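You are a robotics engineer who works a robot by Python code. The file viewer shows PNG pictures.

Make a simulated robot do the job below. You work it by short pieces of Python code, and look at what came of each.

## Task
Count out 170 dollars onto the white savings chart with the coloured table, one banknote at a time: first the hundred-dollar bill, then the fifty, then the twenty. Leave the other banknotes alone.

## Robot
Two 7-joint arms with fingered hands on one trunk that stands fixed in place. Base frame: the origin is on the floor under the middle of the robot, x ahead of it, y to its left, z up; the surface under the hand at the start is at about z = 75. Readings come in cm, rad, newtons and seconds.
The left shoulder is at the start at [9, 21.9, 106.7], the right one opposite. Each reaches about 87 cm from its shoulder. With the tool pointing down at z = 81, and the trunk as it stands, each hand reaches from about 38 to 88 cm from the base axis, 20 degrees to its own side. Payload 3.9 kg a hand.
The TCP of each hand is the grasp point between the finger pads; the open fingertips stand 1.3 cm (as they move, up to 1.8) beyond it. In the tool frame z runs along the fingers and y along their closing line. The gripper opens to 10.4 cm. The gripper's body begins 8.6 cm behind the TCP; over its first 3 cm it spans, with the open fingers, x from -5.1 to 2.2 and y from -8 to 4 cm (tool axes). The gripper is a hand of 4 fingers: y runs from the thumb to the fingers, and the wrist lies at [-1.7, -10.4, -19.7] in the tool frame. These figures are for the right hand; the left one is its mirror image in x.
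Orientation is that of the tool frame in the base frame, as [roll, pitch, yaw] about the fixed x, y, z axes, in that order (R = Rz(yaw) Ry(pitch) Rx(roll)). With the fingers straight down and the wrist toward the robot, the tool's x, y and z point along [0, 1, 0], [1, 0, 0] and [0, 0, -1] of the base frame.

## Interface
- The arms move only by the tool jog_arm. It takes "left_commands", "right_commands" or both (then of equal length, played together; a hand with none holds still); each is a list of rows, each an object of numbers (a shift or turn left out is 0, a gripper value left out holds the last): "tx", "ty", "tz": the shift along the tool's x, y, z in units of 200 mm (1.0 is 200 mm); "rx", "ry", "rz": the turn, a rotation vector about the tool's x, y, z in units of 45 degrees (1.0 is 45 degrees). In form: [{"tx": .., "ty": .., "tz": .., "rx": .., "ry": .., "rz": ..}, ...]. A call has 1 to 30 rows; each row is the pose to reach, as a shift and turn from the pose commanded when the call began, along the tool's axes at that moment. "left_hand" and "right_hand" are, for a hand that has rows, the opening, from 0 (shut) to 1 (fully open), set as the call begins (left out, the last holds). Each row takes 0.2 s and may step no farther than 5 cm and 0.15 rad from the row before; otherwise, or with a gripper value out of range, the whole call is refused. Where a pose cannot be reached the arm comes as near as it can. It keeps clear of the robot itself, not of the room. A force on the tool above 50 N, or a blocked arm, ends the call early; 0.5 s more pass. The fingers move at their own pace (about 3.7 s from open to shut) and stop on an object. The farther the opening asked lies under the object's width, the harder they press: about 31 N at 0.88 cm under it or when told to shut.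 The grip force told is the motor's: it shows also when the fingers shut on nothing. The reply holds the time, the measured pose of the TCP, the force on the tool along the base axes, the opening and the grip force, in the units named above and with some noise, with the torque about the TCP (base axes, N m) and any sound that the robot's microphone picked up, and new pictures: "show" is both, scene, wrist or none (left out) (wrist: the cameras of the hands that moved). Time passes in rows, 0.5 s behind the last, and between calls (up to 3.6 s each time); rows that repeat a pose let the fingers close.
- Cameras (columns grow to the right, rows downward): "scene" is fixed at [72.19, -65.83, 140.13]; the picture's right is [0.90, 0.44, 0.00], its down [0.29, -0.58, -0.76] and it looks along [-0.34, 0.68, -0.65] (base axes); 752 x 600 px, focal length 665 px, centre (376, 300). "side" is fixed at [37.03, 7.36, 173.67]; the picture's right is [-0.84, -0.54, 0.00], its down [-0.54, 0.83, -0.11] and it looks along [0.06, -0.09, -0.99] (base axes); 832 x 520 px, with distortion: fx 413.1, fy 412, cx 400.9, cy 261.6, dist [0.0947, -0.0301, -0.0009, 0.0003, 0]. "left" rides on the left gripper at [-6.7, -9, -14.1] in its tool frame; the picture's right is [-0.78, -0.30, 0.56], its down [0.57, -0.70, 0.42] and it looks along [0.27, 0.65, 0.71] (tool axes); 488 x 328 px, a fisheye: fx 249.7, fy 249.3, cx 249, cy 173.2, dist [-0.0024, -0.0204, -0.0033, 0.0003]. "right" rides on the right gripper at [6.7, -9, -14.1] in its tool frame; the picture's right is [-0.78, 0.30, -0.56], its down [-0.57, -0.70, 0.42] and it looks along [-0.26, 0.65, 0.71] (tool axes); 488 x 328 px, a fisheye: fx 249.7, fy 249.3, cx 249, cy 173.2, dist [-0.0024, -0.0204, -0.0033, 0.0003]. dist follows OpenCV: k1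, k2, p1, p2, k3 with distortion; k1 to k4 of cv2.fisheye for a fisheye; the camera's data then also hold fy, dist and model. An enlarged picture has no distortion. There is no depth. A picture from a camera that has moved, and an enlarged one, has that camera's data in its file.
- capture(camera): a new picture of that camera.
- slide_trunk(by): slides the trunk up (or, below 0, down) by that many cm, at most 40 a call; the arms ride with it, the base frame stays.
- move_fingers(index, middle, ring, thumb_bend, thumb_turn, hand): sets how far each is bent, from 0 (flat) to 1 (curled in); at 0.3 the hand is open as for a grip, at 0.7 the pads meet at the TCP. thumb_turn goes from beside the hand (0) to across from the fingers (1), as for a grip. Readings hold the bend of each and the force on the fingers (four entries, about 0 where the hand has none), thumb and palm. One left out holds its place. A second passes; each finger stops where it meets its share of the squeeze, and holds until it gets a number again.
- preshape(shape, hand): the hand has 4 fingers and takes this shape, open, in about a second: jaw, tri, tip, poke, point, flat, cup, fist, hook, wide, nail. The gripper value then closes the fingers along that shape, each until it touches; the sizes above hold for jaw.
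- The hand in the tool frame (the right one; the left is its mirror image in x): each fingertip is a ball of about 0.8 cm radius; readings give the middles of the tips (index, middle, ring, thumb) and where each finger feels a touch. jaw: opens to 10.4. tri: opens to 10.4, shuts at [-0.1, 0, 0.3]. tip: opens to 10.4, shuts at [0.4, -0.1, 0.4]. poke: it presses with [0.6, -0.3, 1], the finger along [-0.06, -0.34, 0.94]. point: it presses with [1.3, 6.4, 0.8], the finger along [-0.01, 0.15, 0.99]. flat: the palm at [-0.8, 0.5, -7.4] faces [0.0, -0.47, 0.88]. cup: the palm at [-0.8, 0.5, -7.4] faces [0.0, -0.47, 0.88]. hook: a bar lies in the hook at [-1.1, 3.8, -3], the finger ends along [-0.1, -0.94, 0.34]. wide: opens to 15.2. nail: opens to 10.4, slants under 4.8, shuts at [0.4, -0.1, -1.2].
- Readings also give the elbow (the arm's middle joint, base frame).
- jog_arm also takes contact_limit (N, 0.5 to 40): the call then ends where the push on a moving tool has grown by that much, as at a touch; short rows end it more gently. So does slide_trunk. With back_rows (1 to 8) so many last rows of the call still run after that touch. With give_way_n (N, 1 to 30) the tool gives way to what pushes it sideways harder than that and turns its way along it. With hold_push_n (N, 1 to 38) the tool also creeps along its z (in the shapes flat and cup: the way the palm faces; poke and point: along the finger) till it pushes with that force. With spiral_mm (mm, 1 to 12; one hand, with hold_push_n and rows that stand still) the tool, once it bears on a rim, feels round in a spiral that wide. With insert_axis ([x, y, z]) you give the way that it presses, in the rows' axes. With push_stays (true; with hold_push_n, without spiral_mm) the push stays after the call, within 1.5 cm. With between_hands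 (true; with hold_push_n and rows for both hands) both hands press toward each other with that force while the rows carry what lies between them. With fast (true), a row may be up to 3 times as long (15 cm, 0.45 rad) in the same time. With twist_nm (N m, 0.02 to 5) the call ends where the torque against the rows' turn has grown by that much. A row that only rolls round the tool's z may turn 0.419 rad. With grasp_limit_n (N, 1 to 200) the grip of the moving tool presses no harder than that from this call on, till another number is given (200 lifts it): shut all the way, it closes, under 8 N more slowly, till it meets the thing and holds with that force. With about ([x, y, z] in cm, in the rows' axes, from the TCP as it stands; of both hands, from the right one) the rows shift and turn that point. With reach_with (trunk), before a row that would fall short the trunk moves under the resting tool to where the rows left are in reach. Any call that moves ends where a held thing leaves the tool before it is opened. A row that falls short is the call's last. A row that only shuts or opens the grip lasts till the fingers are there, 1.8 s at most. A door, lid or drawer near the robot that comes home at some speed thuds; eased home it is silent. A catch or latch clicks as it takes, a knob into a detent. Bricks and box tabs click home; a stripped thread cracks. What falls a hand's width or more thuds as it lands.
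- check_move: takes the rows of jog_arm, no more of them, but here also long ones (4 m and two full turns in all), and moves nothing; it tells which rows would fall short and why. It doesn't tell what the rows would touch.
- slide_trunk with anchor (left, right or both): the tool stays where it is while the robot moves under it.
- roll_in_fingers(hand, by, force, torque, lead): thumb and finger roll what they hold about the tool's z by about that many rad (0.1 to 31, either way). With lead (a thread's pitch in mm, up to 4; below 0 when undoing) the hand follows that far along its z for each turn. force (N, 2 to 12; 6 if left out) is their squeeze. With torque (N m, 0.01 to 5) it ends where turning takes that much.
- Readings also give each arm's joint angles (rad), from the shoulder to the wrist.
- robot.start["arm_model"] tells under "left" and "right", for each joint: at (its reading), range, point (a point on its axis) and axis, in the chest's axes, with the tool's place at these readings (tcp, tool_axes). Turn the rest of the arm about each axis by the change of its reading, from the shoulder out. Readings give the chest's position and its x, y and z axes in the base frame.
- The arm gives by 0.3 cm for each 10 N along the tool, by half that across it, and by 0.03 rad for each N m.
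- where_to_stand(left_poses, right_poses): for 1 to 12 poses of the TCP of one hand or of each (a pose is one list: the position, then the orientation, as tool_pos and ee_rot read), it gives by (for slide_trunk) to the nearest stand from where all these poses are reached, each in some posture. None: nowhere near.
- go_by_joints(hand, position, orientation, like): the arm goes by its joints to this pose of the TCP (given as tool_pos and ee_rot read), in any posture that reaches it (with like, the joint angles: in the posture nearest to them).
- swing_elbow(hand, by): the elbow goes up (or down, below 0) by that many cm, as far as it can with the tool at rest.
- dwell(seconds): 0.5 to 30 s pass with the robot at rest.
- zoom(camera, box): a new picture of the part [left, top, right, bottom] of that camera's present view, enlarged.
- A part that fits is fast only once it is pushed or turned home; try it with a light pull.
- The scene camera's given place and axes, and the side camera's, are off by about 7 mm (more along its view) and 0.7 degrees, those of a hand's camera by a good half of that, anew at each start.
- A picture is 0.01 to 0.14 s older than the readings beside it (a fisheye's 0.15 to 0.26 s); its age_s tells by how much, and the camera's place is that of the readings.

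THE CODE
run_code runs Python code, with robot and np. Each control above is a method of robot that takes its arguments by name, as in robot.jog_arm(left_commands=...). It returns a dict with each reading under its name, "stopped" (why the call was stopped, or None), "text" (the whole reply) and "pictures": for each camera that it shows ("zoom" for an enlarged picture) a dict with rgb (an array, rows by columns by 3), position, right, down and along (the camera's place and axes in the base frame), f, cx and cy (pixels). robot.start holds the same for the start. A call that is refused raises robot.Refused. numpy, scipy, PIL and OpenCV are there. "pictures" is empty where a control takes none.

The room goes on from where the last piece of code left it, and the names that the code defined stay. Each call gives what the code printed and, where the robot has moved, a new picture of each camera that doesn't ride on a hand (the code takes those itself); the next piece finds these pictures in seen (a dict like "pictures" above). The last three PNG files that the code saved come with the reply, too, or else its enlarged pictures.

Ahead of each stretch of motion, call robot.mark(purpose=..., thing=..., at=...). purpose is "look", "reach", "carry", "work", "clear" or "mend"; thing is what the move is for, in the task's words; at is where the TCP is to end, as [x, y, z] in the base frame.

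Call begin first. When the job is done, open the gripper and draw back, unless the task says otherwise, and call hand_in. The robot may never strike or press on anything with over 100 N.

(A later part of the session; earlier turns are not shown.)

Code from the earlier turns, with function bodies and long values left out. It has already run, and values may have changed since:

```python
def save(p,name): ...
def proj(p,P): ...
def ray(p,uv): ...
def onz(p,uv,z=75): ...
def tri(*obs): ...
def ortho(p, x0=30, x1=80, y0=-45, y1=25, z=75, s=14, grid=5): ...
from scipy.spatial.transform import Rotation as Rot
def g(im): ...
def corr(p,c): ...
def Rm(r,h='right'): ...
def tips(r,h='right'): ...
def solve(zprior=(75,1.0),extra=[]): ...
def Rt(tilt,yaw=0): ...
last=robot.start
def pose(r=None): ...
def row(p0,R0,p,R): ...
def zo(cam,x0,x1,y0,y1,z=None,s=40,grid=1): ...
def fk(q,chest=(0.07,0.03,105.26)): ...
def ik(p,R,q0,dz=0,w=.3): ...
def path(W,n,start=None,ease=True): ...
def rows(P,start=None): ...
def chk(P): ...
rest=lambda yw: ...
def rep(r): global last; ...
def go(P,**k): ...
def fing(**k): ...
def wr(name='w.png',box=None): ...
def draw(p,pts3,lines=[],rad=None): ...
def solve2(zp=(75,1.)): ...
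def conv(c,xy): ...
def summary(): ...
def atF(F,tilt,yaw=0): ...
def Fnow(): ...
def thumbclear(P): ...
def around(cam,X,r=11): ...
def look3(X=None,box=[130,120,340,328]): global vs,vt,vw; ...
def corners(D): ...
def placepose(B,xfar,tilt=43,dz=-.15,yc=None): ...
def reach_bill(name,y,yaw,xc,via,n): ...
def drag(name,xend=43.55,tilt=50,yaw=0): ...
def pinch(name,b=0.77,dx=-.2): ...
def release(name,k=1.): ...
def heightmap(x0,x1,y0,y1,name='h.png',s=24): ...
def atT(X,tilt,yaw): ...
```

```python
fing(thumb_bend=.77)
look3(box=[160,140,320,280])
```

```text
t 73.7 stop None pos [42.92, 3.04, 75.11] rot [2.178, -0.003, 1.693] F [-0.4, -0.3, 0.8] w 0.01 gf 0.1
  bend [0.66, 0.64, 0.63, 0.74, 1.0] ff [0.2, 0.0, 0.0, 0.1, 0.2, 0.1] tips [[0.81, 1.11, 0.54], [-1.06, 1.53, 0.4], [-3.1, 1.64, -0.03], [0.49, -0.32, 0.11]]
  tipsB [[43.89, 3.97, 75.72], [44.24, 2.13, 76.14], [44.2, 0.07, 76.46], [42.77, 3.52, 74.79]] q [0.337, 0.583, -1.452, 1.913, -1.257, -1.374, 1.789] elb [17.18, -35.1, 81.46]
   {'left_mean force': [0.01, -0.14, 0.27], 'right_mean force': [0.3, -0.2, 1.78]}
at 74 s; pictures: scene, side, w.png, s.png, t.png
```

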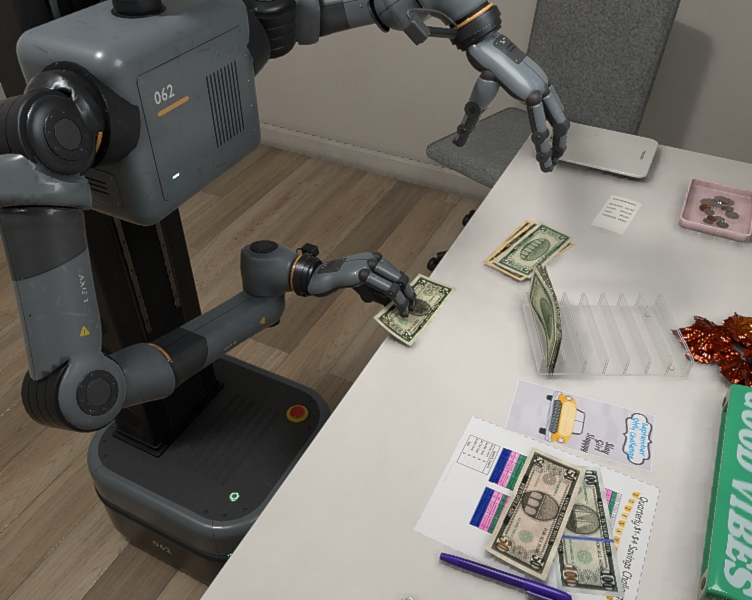

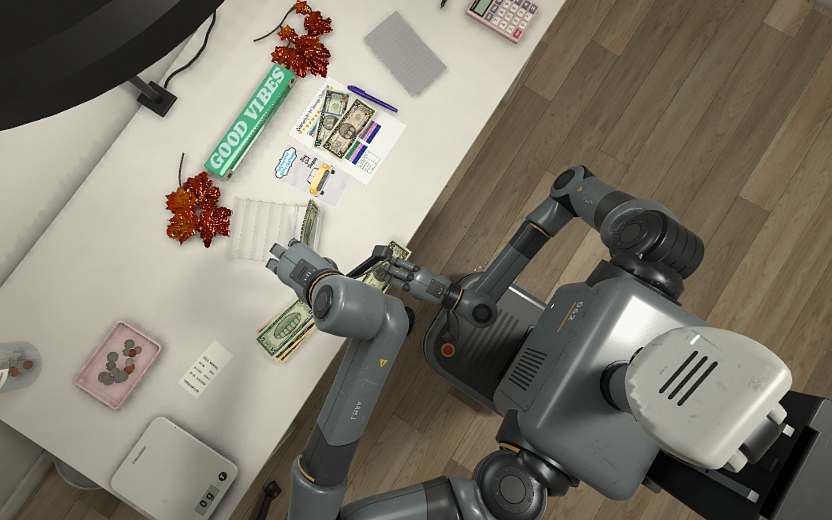

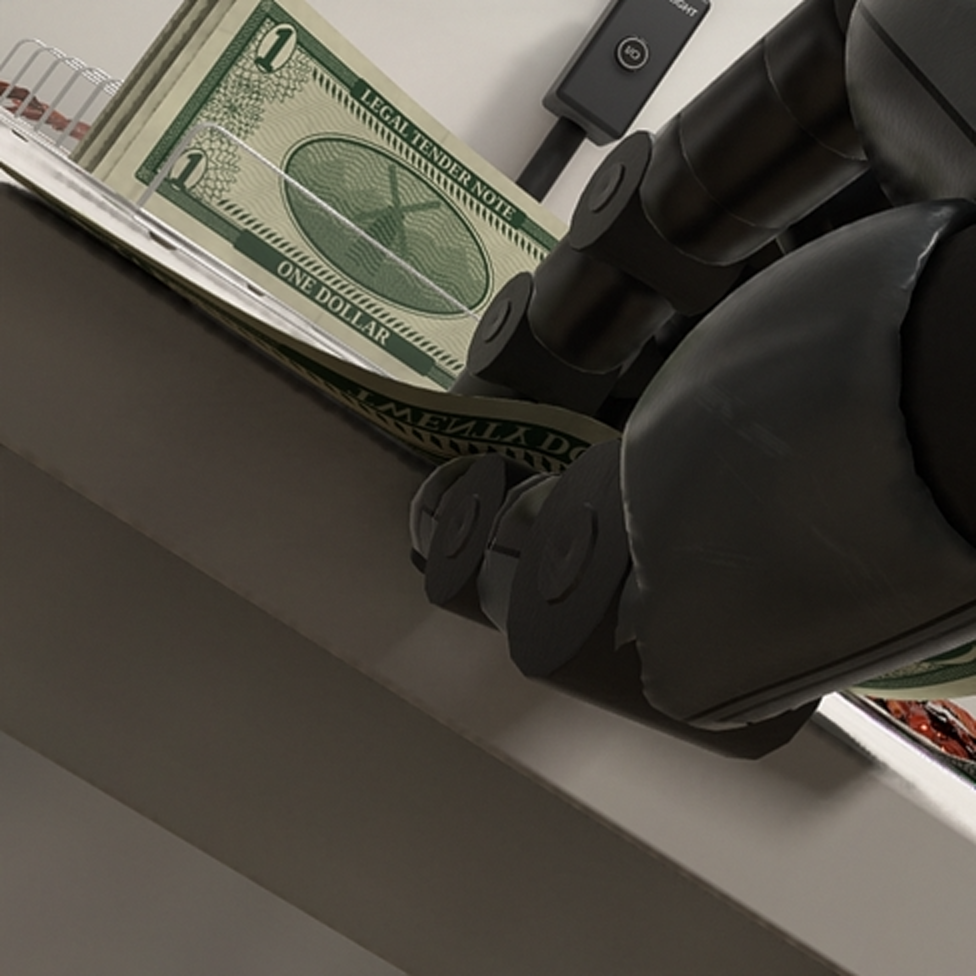

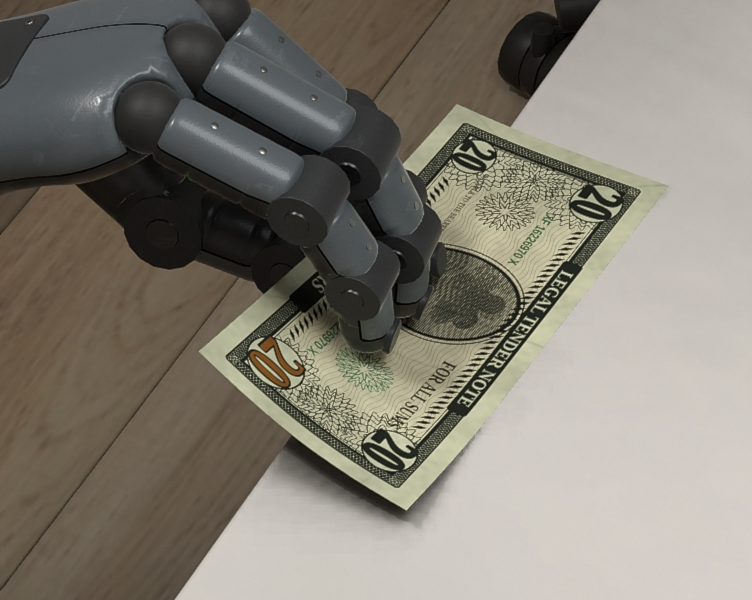

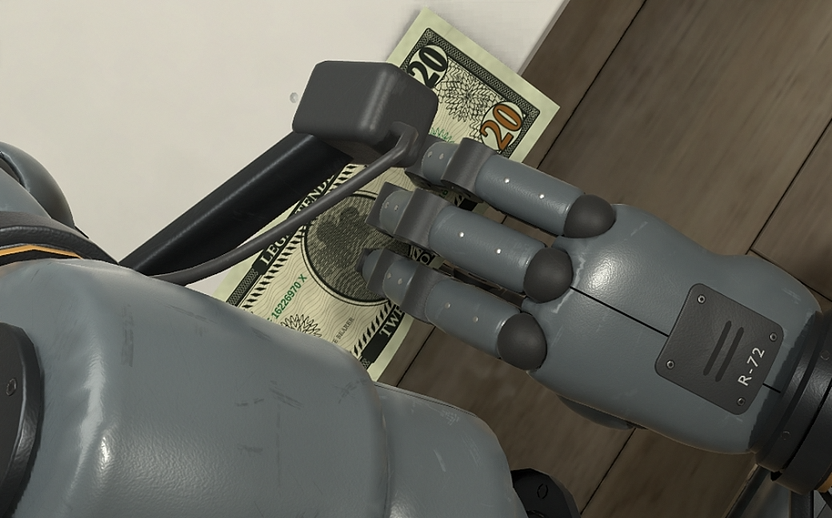

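```python
robot.mark(purpose='carry',thing='twenty-dollar bill',at=[65.5,-21.2,77.5])
p,R=pose()
P=path([(p+[0,0,2.5],R),(p+[3.5,-3,6],Rt(51,7)),((56,-18,82.8),Rt(44,7))],15)
c=chk(P);print(c);assert c.startswith('every')
go(P);look3(pose()[0]+[2,0,-1])
```

```text
every row is in reach
t 77.1 stop None pos [55.87, -18.04, 82.73] rot [2.378, 0.003, 1.689] F [-0.5, -0.5, -0.1] w 0.0 gf 0.1
  bend [0.64, 0.64, 0.63, 0.75, 1.0] ff [0.0, 0.1, 0.0, 0.0, 0.0, 0.0] tips [[0.86, 1.33, 0.43], [-1.06, 1.53, 0.4], [-3.1, 1.64, -0.03], [0.48, 0.0, -0.18]]
  tipsB [[57.02, -17.04, 83.34], [57.37, -18.93, 83.5], [57.39, -20.98, 83.9], [55.69, -17.58, 82.86]] q [0.309, 1.297, -0.942, 2.196, -0.679, -0.853, 1.868] elb [14.64, -48.97, 96.55]
   {"right joints allow a turn about the tool's z of": [2.094, -5.76]}
at 78 s; pictures: scene, side, w.png, s.png, t.png
```

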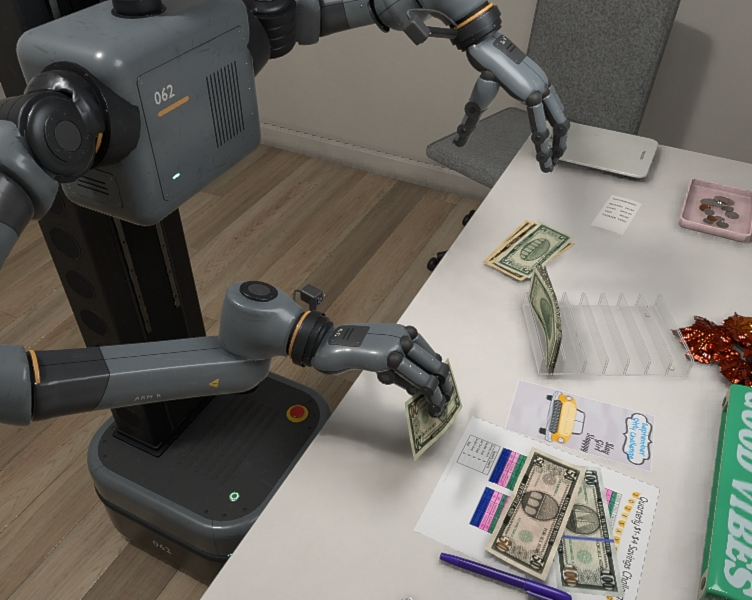

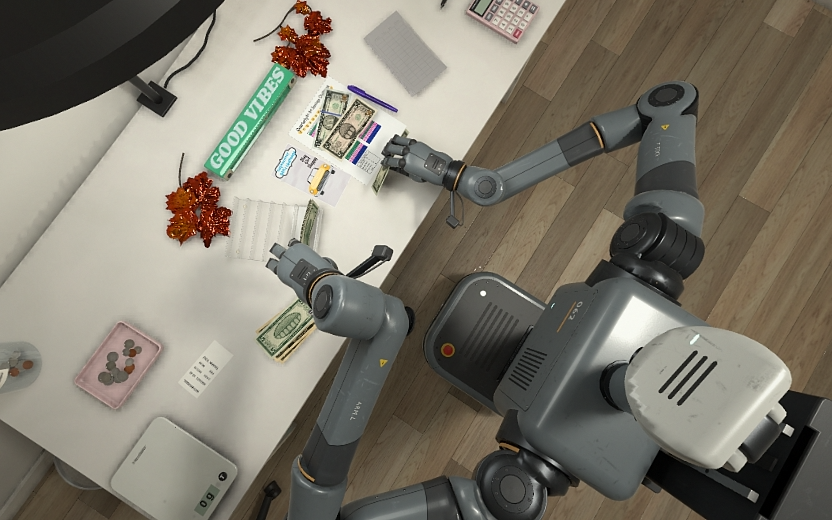

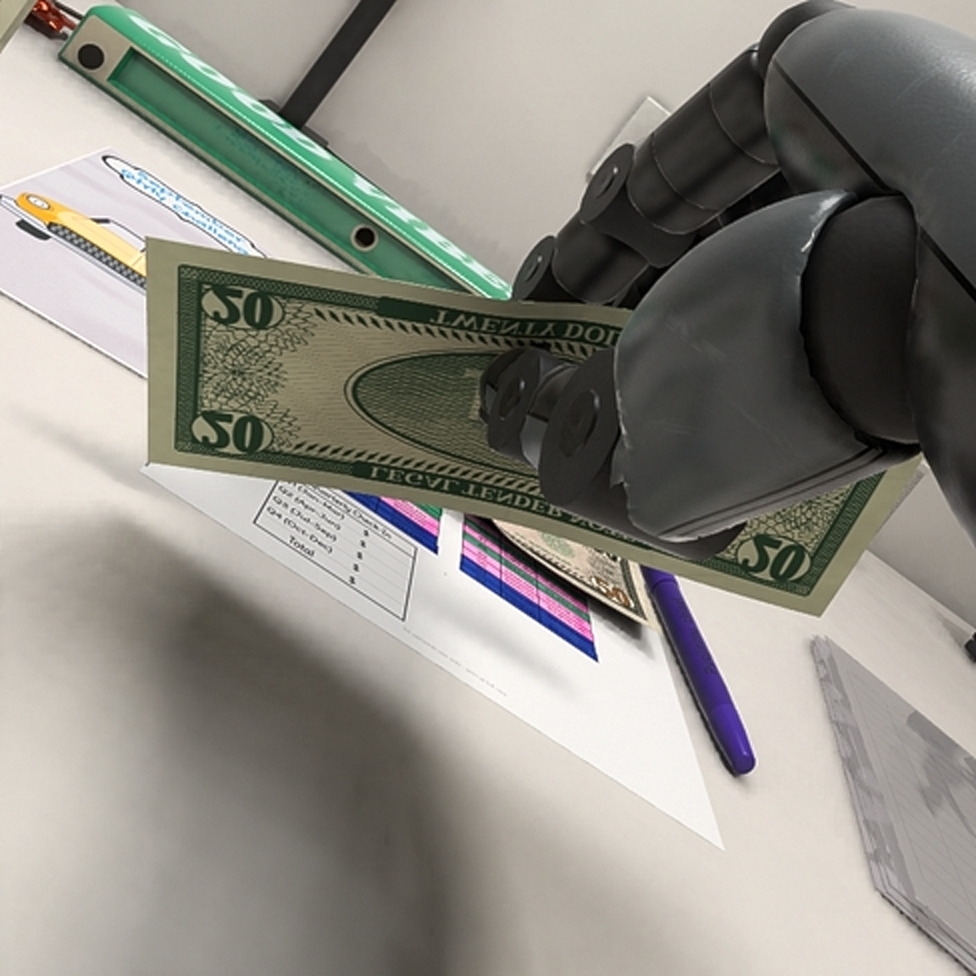

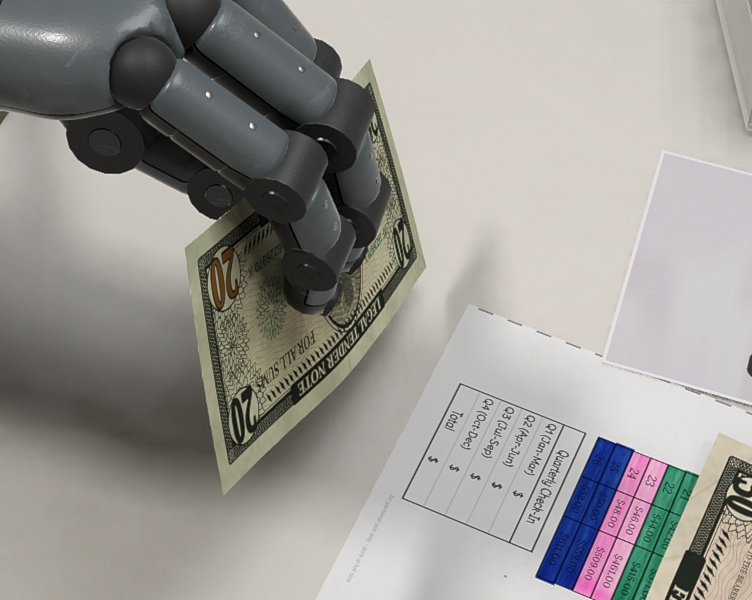

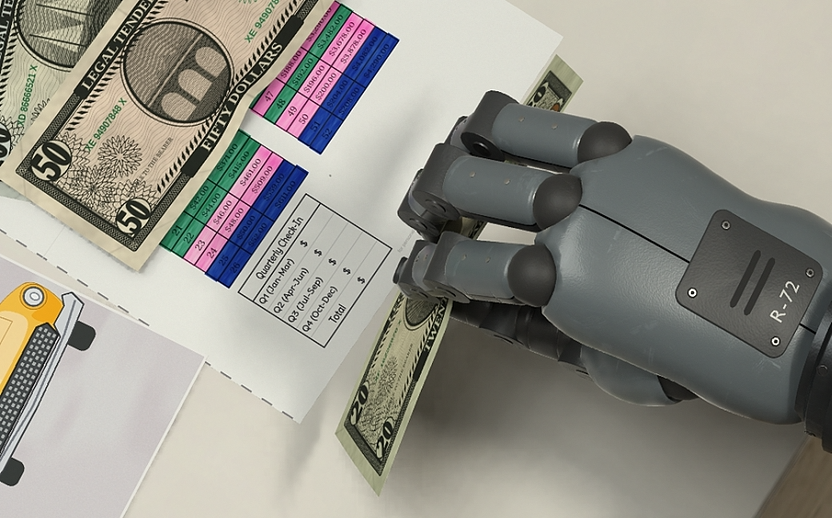

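```python
B=corners({'nl':((371,59),(379,498),(146,236)),'fl':((427,266),(334,433),(147,463)),'nr':((185,247),(584,81),None),'fr':((224,496),(556,54),(821,617))})
for tilt in (46,50,54):
    pp,RP=placepose(B,70.3,tilt=tilt,dz=0.1)
    print(tilt,pp,np.degrees(Rot.from_matrix(RP).as_euler('xyz')),{k:(pp+RP@v).round(1) for k,v in B.items()})
    print('  cam',pp+RP@[6.7,-9,-14.1],'wrist',pp+RP@[-1.7,-10.4,-19.7],'thumb',pp+RP@last['right_fingertips'][3])
```

```text
nl [ 54.72 -10.17  81.36] [0.4  0.4  0.13] tool [ 7.95 -1.09  0.82]
fl [ 58.15 -12.37  76.09] [0.15 0.12 0.08] tool [ 5.38 -2.47  6.81]
nr [ 55.15 -24.25  87.74] [0.09 0.09] tool [-6.09  2.41 -4.61]
fr [ 57.63 -26.71  82.08] [0.06 0.03 0.06] tool [-8.82  0.06  1.  ]
46 [ 68.17 -21.28  79.06] [131.72 -22.07  98.09] {'nl': array([ 67. , -13.5,  80.8]), 'fl': array([ 70.5, -13.5,  75.2]), 'nr': array([ 67.4, -28.9,  81.3]), 'fr': array([ 70.1, -29. ,  75.2])}
  cam [ 51.09 -18.45  84.05] wrist [ 47.26 -27.87  83.38] thumb [ 67.98 -20.9   79.35]
50 [ 67.9  -21.27  78.9 ] [127.5  -21.33  99.65] {'nl': array([ 66.6, -13.5,  80.5]), 'fl': array([ 70.5, -13.5,  75.2]), 'nr': array([ 67. , -28.9,  81.1]), 'fr': array([ 70.1, -29. ,  75.2])}
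  cam [ 50.52 -18.43  82.69] wrist [ 46.75 -27.86  81.77] thumb [ 67.69 -20.89  79.18]
54 [ 67.65 -21.26  78.73] [123.33 -20.49 101.14] {'nl': array([ 66.2, -13.5,  80.2]), 'fl': array([ 70.5, -13.5,  75.2]), 'nr': array([ 66.6, -28.9,  80.9]), 'fr': array([ 70.1, -29. ,  75.2])}
  cam [ 50.04 -18.42  81.29] wrist [ 46.35 -27.84  80.13] thumb [ 67.42 -20.89  78.99]
at 78 s; pictures: none, as the robot has not moved
```

```python
pp,RP=placepose(B,70.6,tilt=47,dz=0.15)
pe=pp+[-.9,0,-.7]
P=path([(pp+[-6,1.2,4.2],Rot.from_matrix(np.array([pose()[1],RP])).mean([.25,.75]).as_matrix()),(pp+[-.3,0,1.8],RP),(pp,RP),(pe,RP)],16)
print([round(min((p+R@v)[2] for v in B.values()),1) for p,R in P],'wrist',pe+RP@[-1.7,-10.4,-19.7])
c=chk(P);print(c);assert c.startswith('every')
q,e=ik(pe,RP,np.array(last['right_joint angles']));print(q,fk(q)[2][3:])
robot.mark(purpose='carry',thing='twenty-dollar bill',at=pe.round(1).tolist())
go(P);look3()
```

```text
[np.float64(76.3), np.float64(76.5), np.float64(76.9), np.float64(77.3), np.float64(77.7), np.float64(78.1), np.float64(78.4), np.float64(78.7), np.float64(78.7), np.float64(78.4), np.float64(77.8), np.float64(77.2), np.float64(76.2), np.float64(75.2), np.float64(74.7), np.float64(74.5)] wrist [ 46.52 -27.88  82.33]
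every row is in reach
[ 0.42  1.06 -0.88  1.57 -1.18 -0.48  2.74] [[ 18.88 -45.57  92.07]
 [ 28.49 -43.    86.69]
 [ 46.52 -27.82  82.3 ]
 [ 51.93 -26.88  81.96]]
t 83.1 stop None pos [67.79, -20.9, 79.65] rot [2.261, -0.377, 1.725] F [0.2, 0.2, 0.8] w 0.0 gf 0.0
  bend [0.64, 0.64, 0.63, 0.75, 1.0] ff [0.1, 0.1, 0.0, 0.0, 0.0, 0.0] tips [[0.86, 1.33, 0.43], [-1.06, 1.53, 0.4], [-3.1, 1.64, -0.03], [0.55, 0.0, -0.13]]
  tipsB [[68.87, -20.2, 80.67], [69.26, -22.01, 80.12], [69.31, -24.06, 79.7], [67.62, -20.44, 79.93]] q [0.309, 0.951, -0.675, 1.571, -1.225, -0.375, 2.625] elb [17.52, -44.28, 88.83]
   {"right joints allow a turn about the tool's z of": [3.491, 0.0], 'the right forearm leant on something, up to 33 N': '', 'hardest press of base, trunk or arm so far': '32 N'}
at 84 s; hardest press of base, trunk or arm so far: 32 N; pictures: scene, side, w.png, s.png, t.png
```

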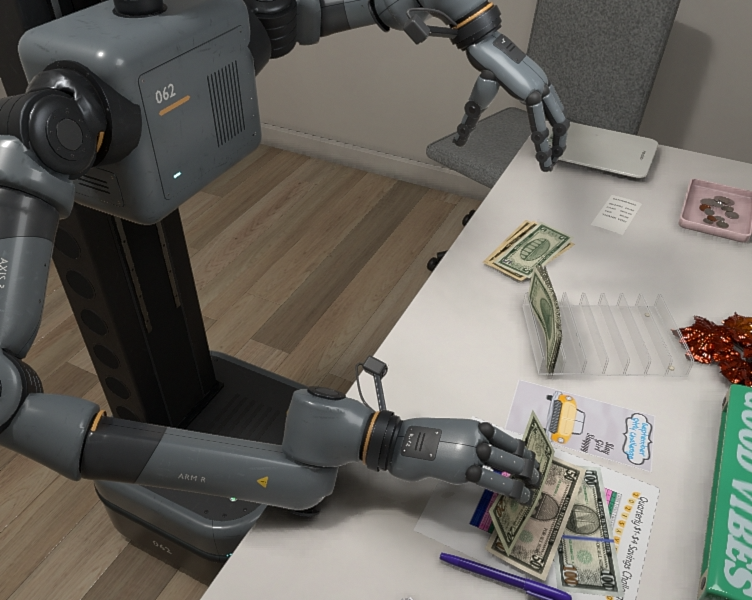

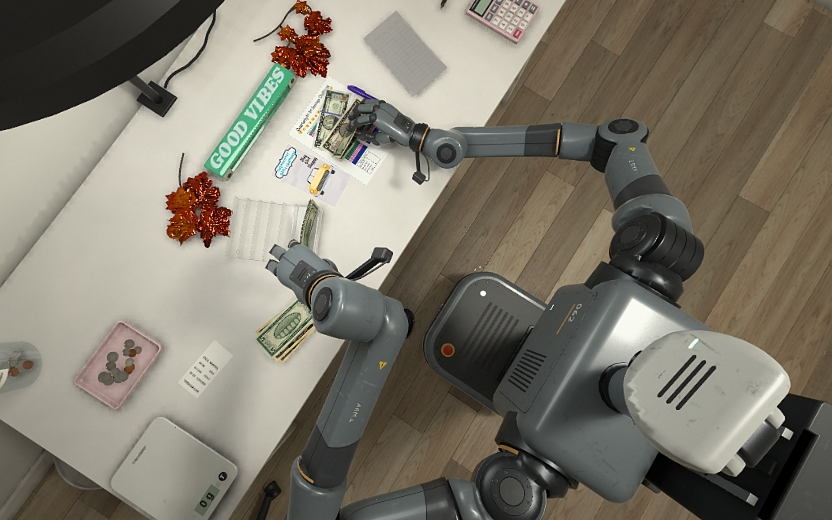

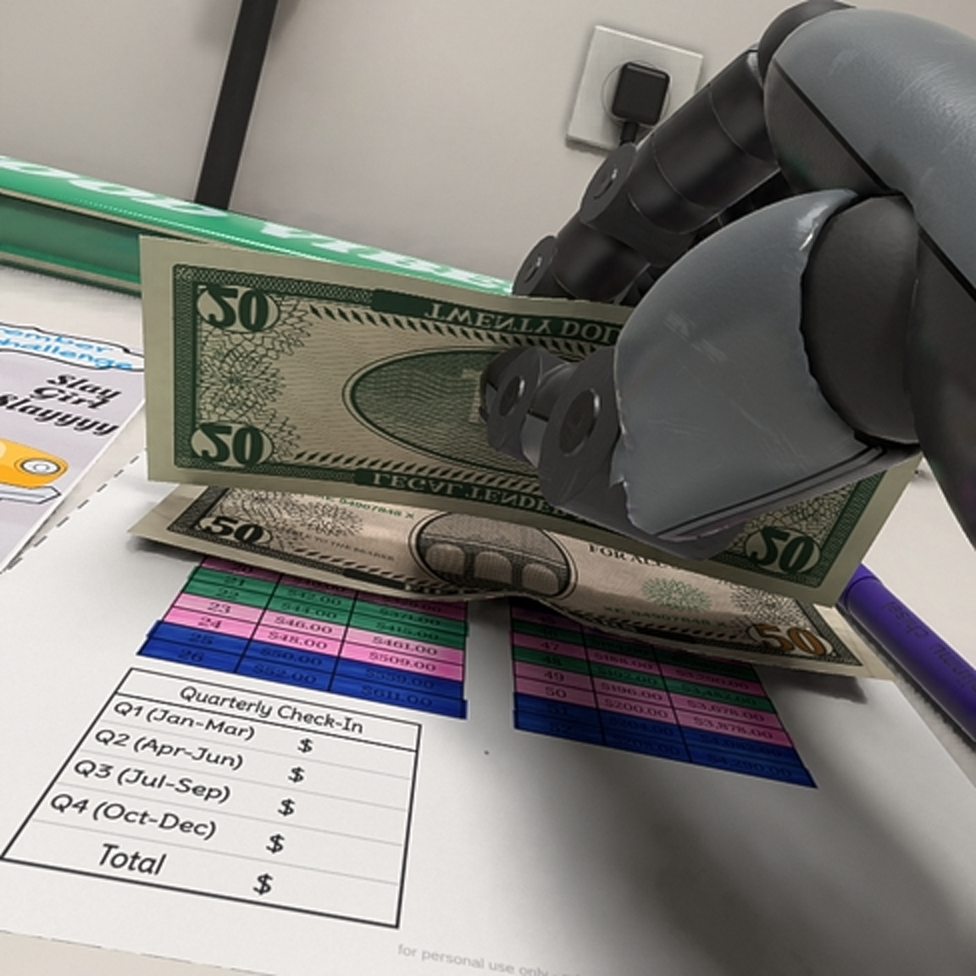

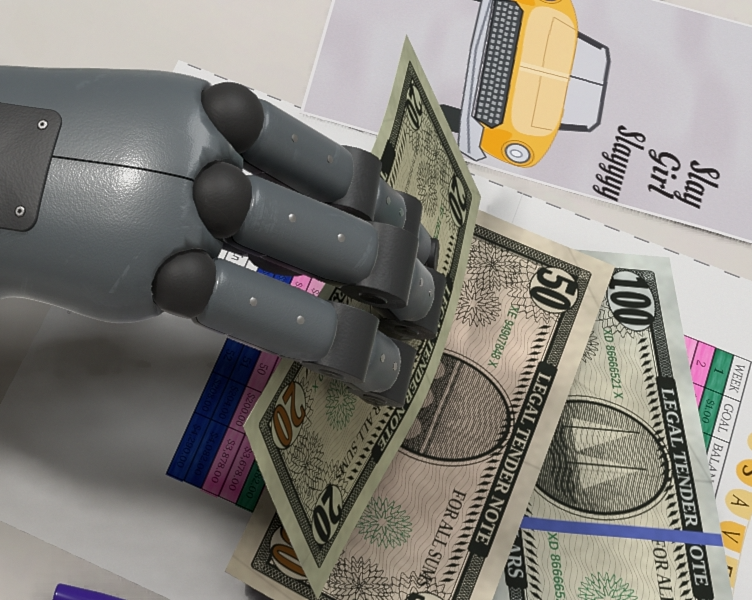

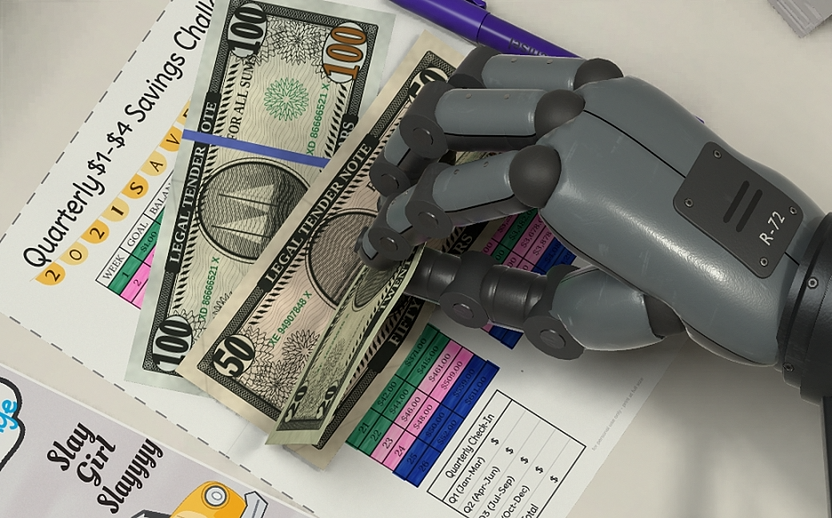

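```python
print(last['text'].split('chest position')[1])
p,R=pose();print('wrist now',p+R@[-1.7,-10.4,-19.7])
R2=Rot.from_rotvec(np.radians(7)*np.array([-.03,1,0])).as_matrix()@RP
p2=pe+[.2,0,.55];print('wrist then',p2+R2@[-1.7,-10.4,-19.7],{k:(p2+R2@v).round(1) for k,v in B.items()})
Rmid=Rot.from_rotvec(np.radians(4)*np.array([-.03,1,0])).as_matrix()@RP
P=[(pe+[.3,0,1.0],Rmid),(pe+[.3,0,1.0],R2),(pe+[.3,0,.8],R2),(p2,R2)]
robot.mark(purpose='mend',thing='twenty-dollar bill',at=p2.round(1).tolist())
rep(robot.jog_arm(right_commands=rows(P,start=(pe,RP))))
print(last['text'].split('chest position')[1])
p,R=pose();print('wrist now',p+R@[-1.7,-10.4,-19.7])
look3()
```

```text
: [-0.07, 0.4, 105.29]
chest axes: [[1.0, 0.0026, 0.0007], [-0.0026, 1.0, -0.0033], [-0.0007, 0.0033, 1.0]]
hardest press of base, trunk or arm so far: 32 N
wrist now [ 46.73 -27.46  83.23]
wrist then [ 47.36 -27.86  85.43] {'nl': array([ 66.7, -13.5,  80.7]), 'fl': array([ 69.7, -13.5,  74.8]), 'nr': array([ 67.2, -28.9,  81.2]), 'fr': array([ 69.2, -29.1,  74.9])}
t 85.4 stop None pos [67.76, -21.12, 78.91] rot [2.407, -0.391, 1.672] F [-0.7, 0.4, 0.6] w 0.0 gf 0.1
  bend [0.64, 0.64, 0.63, 0.75, 1.0] ff [0.0, 0.0, 0.0, 0.1, 0.0, 0.0] tips [[0.86, 1.33, 0.43], [-1.06, 1.53, 0.4], [-3.1, 1.64, -0.03], [0.55, 0.0, -0.13]]
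  tipsB [[68.97, -20.42, 79.77], [69.28, -22.23, 79.18], [69.28, -24.28, 78.77], [67.63, -20.66, 79.21]] q [0.398, 1.04, -0.817, 1.648, -0.791, -0.415, 2.334] elb [18.45, -45.56, 91.67]
   {"right joints allow a turn about the tool's z of": [2.967, -5.411], 'the right forearm leant on something, up to 32 N': '', 'hardest press of base, trunk or arm so far': '32 N'}
: [0.03, 0.05, 105.3]
chest axes: [[1.0, 0.0001, 0.0], [-0.0001, 1.0, -0.0001], [0.0, 0.0001, 1.0]]
hardest press of base, trunk or arm so far: 32 N
wrist now [ 47.4  -27.7   85.33]
at 85 s; hardest press of base, trunk or arm so far: 32 N; pictures: scene, side, w.png, s.png, t.png
```

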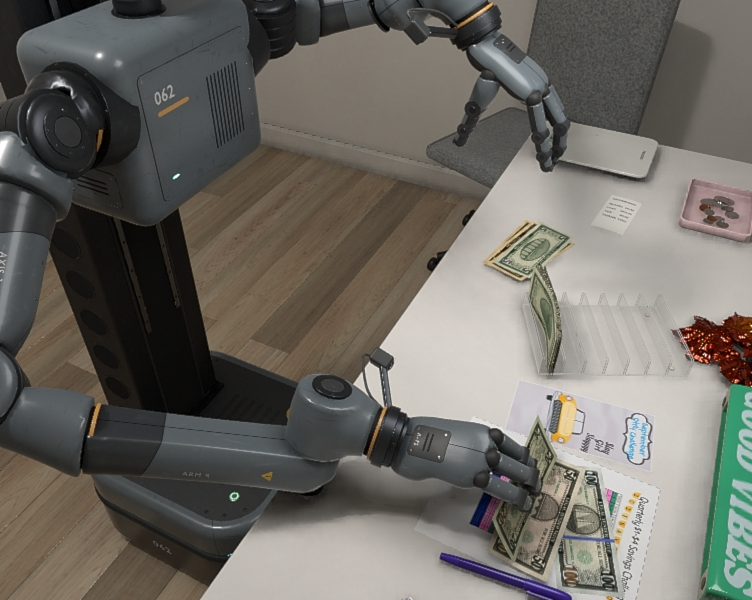

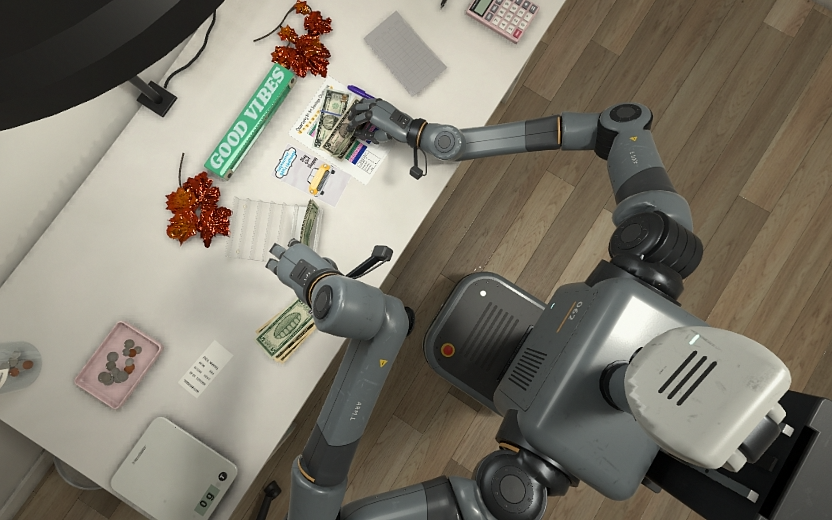

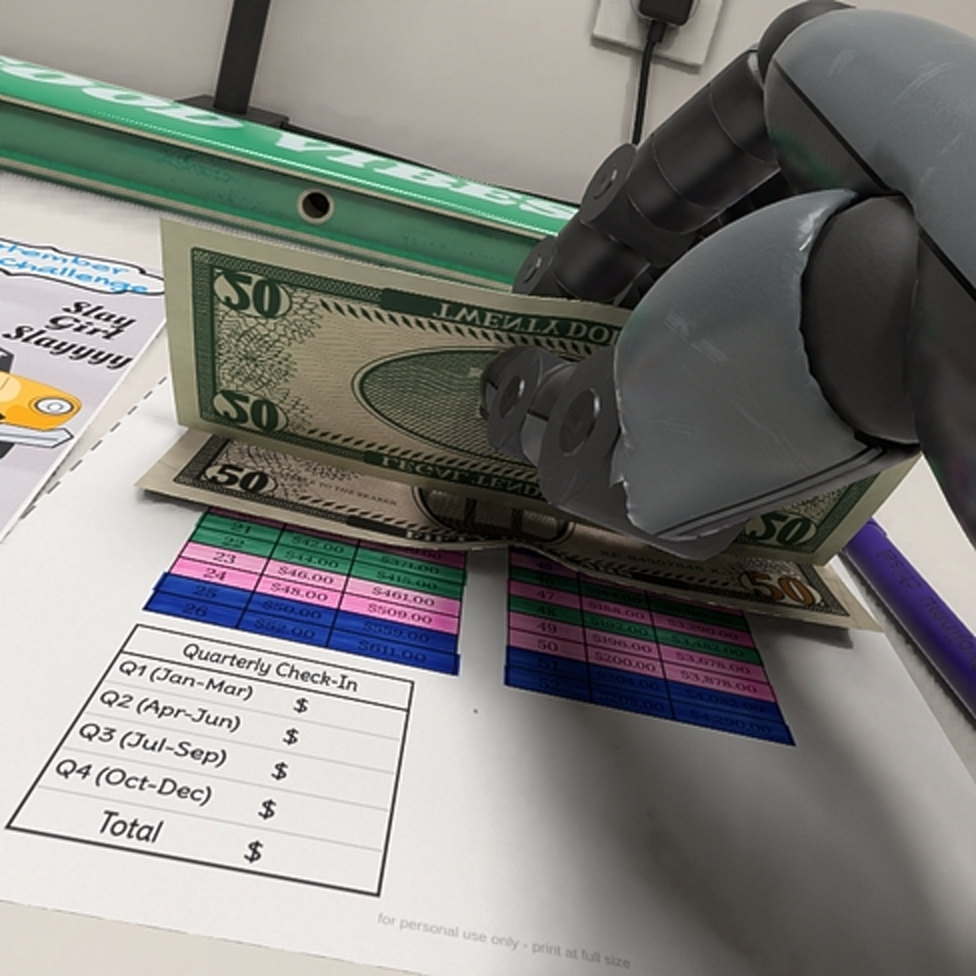

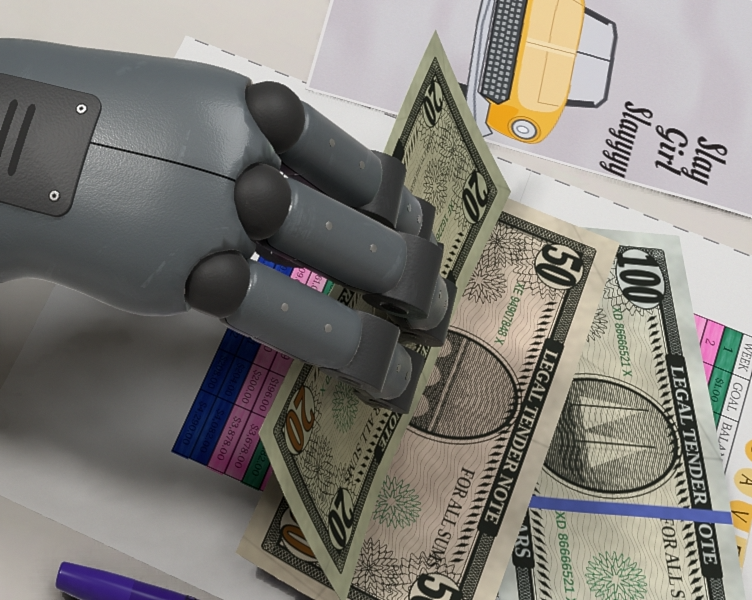

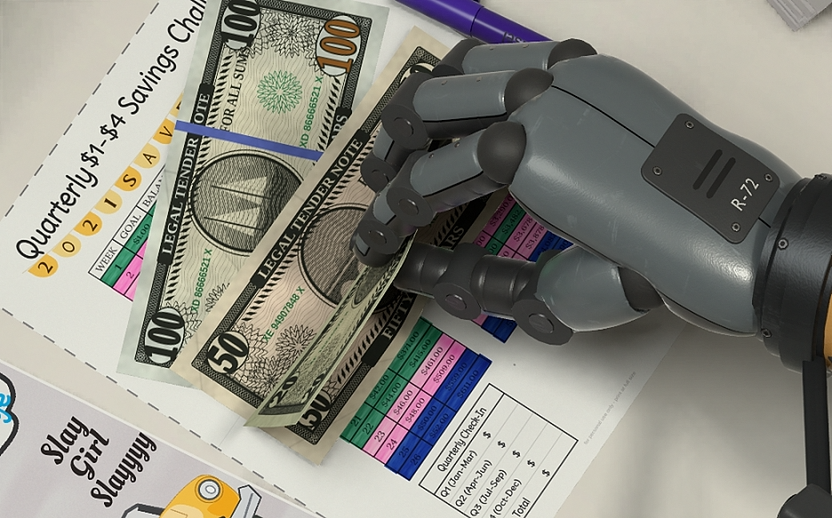

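```python
p,R=pose()
D=[(0,0.1),(0,.25),(-.05,.45),(-.2,.65),(-.5,.9),(-1.0,1.2),(-1.8,1.55),(-2.8,2.1),(-4.2,3.0),(-5.8,4.4),(-7.5,6.2),(-9.2,8.3),(-10.6,10.3),(-11.6,11.8),(-12,12.4)]
P=[(p+[a,0,b],R) for a,b in D]
c=chk(P);print(c);assert c.startswith('every')
robot.mark(purpose='clear',thing='twenty-dollar bill',at=P[-1][0].round(1).tolist())
go(P,right_hand=0.15)
look3([70,-21,75],box=[110,120,350,328])
```

```text
every row is in reach
t 88.9 stop None pos [55.68, -21.18, 91.24] rot [2.407, -0.391, 1.672] F [0.0, 0.2, 0.9] w 1.54 gf 0.0
  bend [0.64, 0.64, 0.64, 0.64, 1.0] ff [0.1, 0.0, 0.1, 0.1, 0.0, 0.1] tips [[0.82, 1.61, 0.44], [-1.08, 1.52, 0.4], [-3.12, 1.6, 0.05], [-0.04, -1.65, 0.25]]
  tipsB [[57.11, -20.56, 92.25], [57.2, -22.31, 91.5], [57.23, -24.32, 91.01], [54.58, -20.83, 90.03]] q [0.176, 1.625, -0.637, 2.304, -0.501, -0.653, 2.37] elb [11.43, -51.12, 105.29]
   {"right joints allow a turn about the tool's z of": [1.745, -0.349], 'hardest press of base, trunk or arm so far': '32 N'}
at 89 s; hardest press of base, trunk or arm so far: 32 N; pictures: scene, side, w.png, s.png, t.png
```

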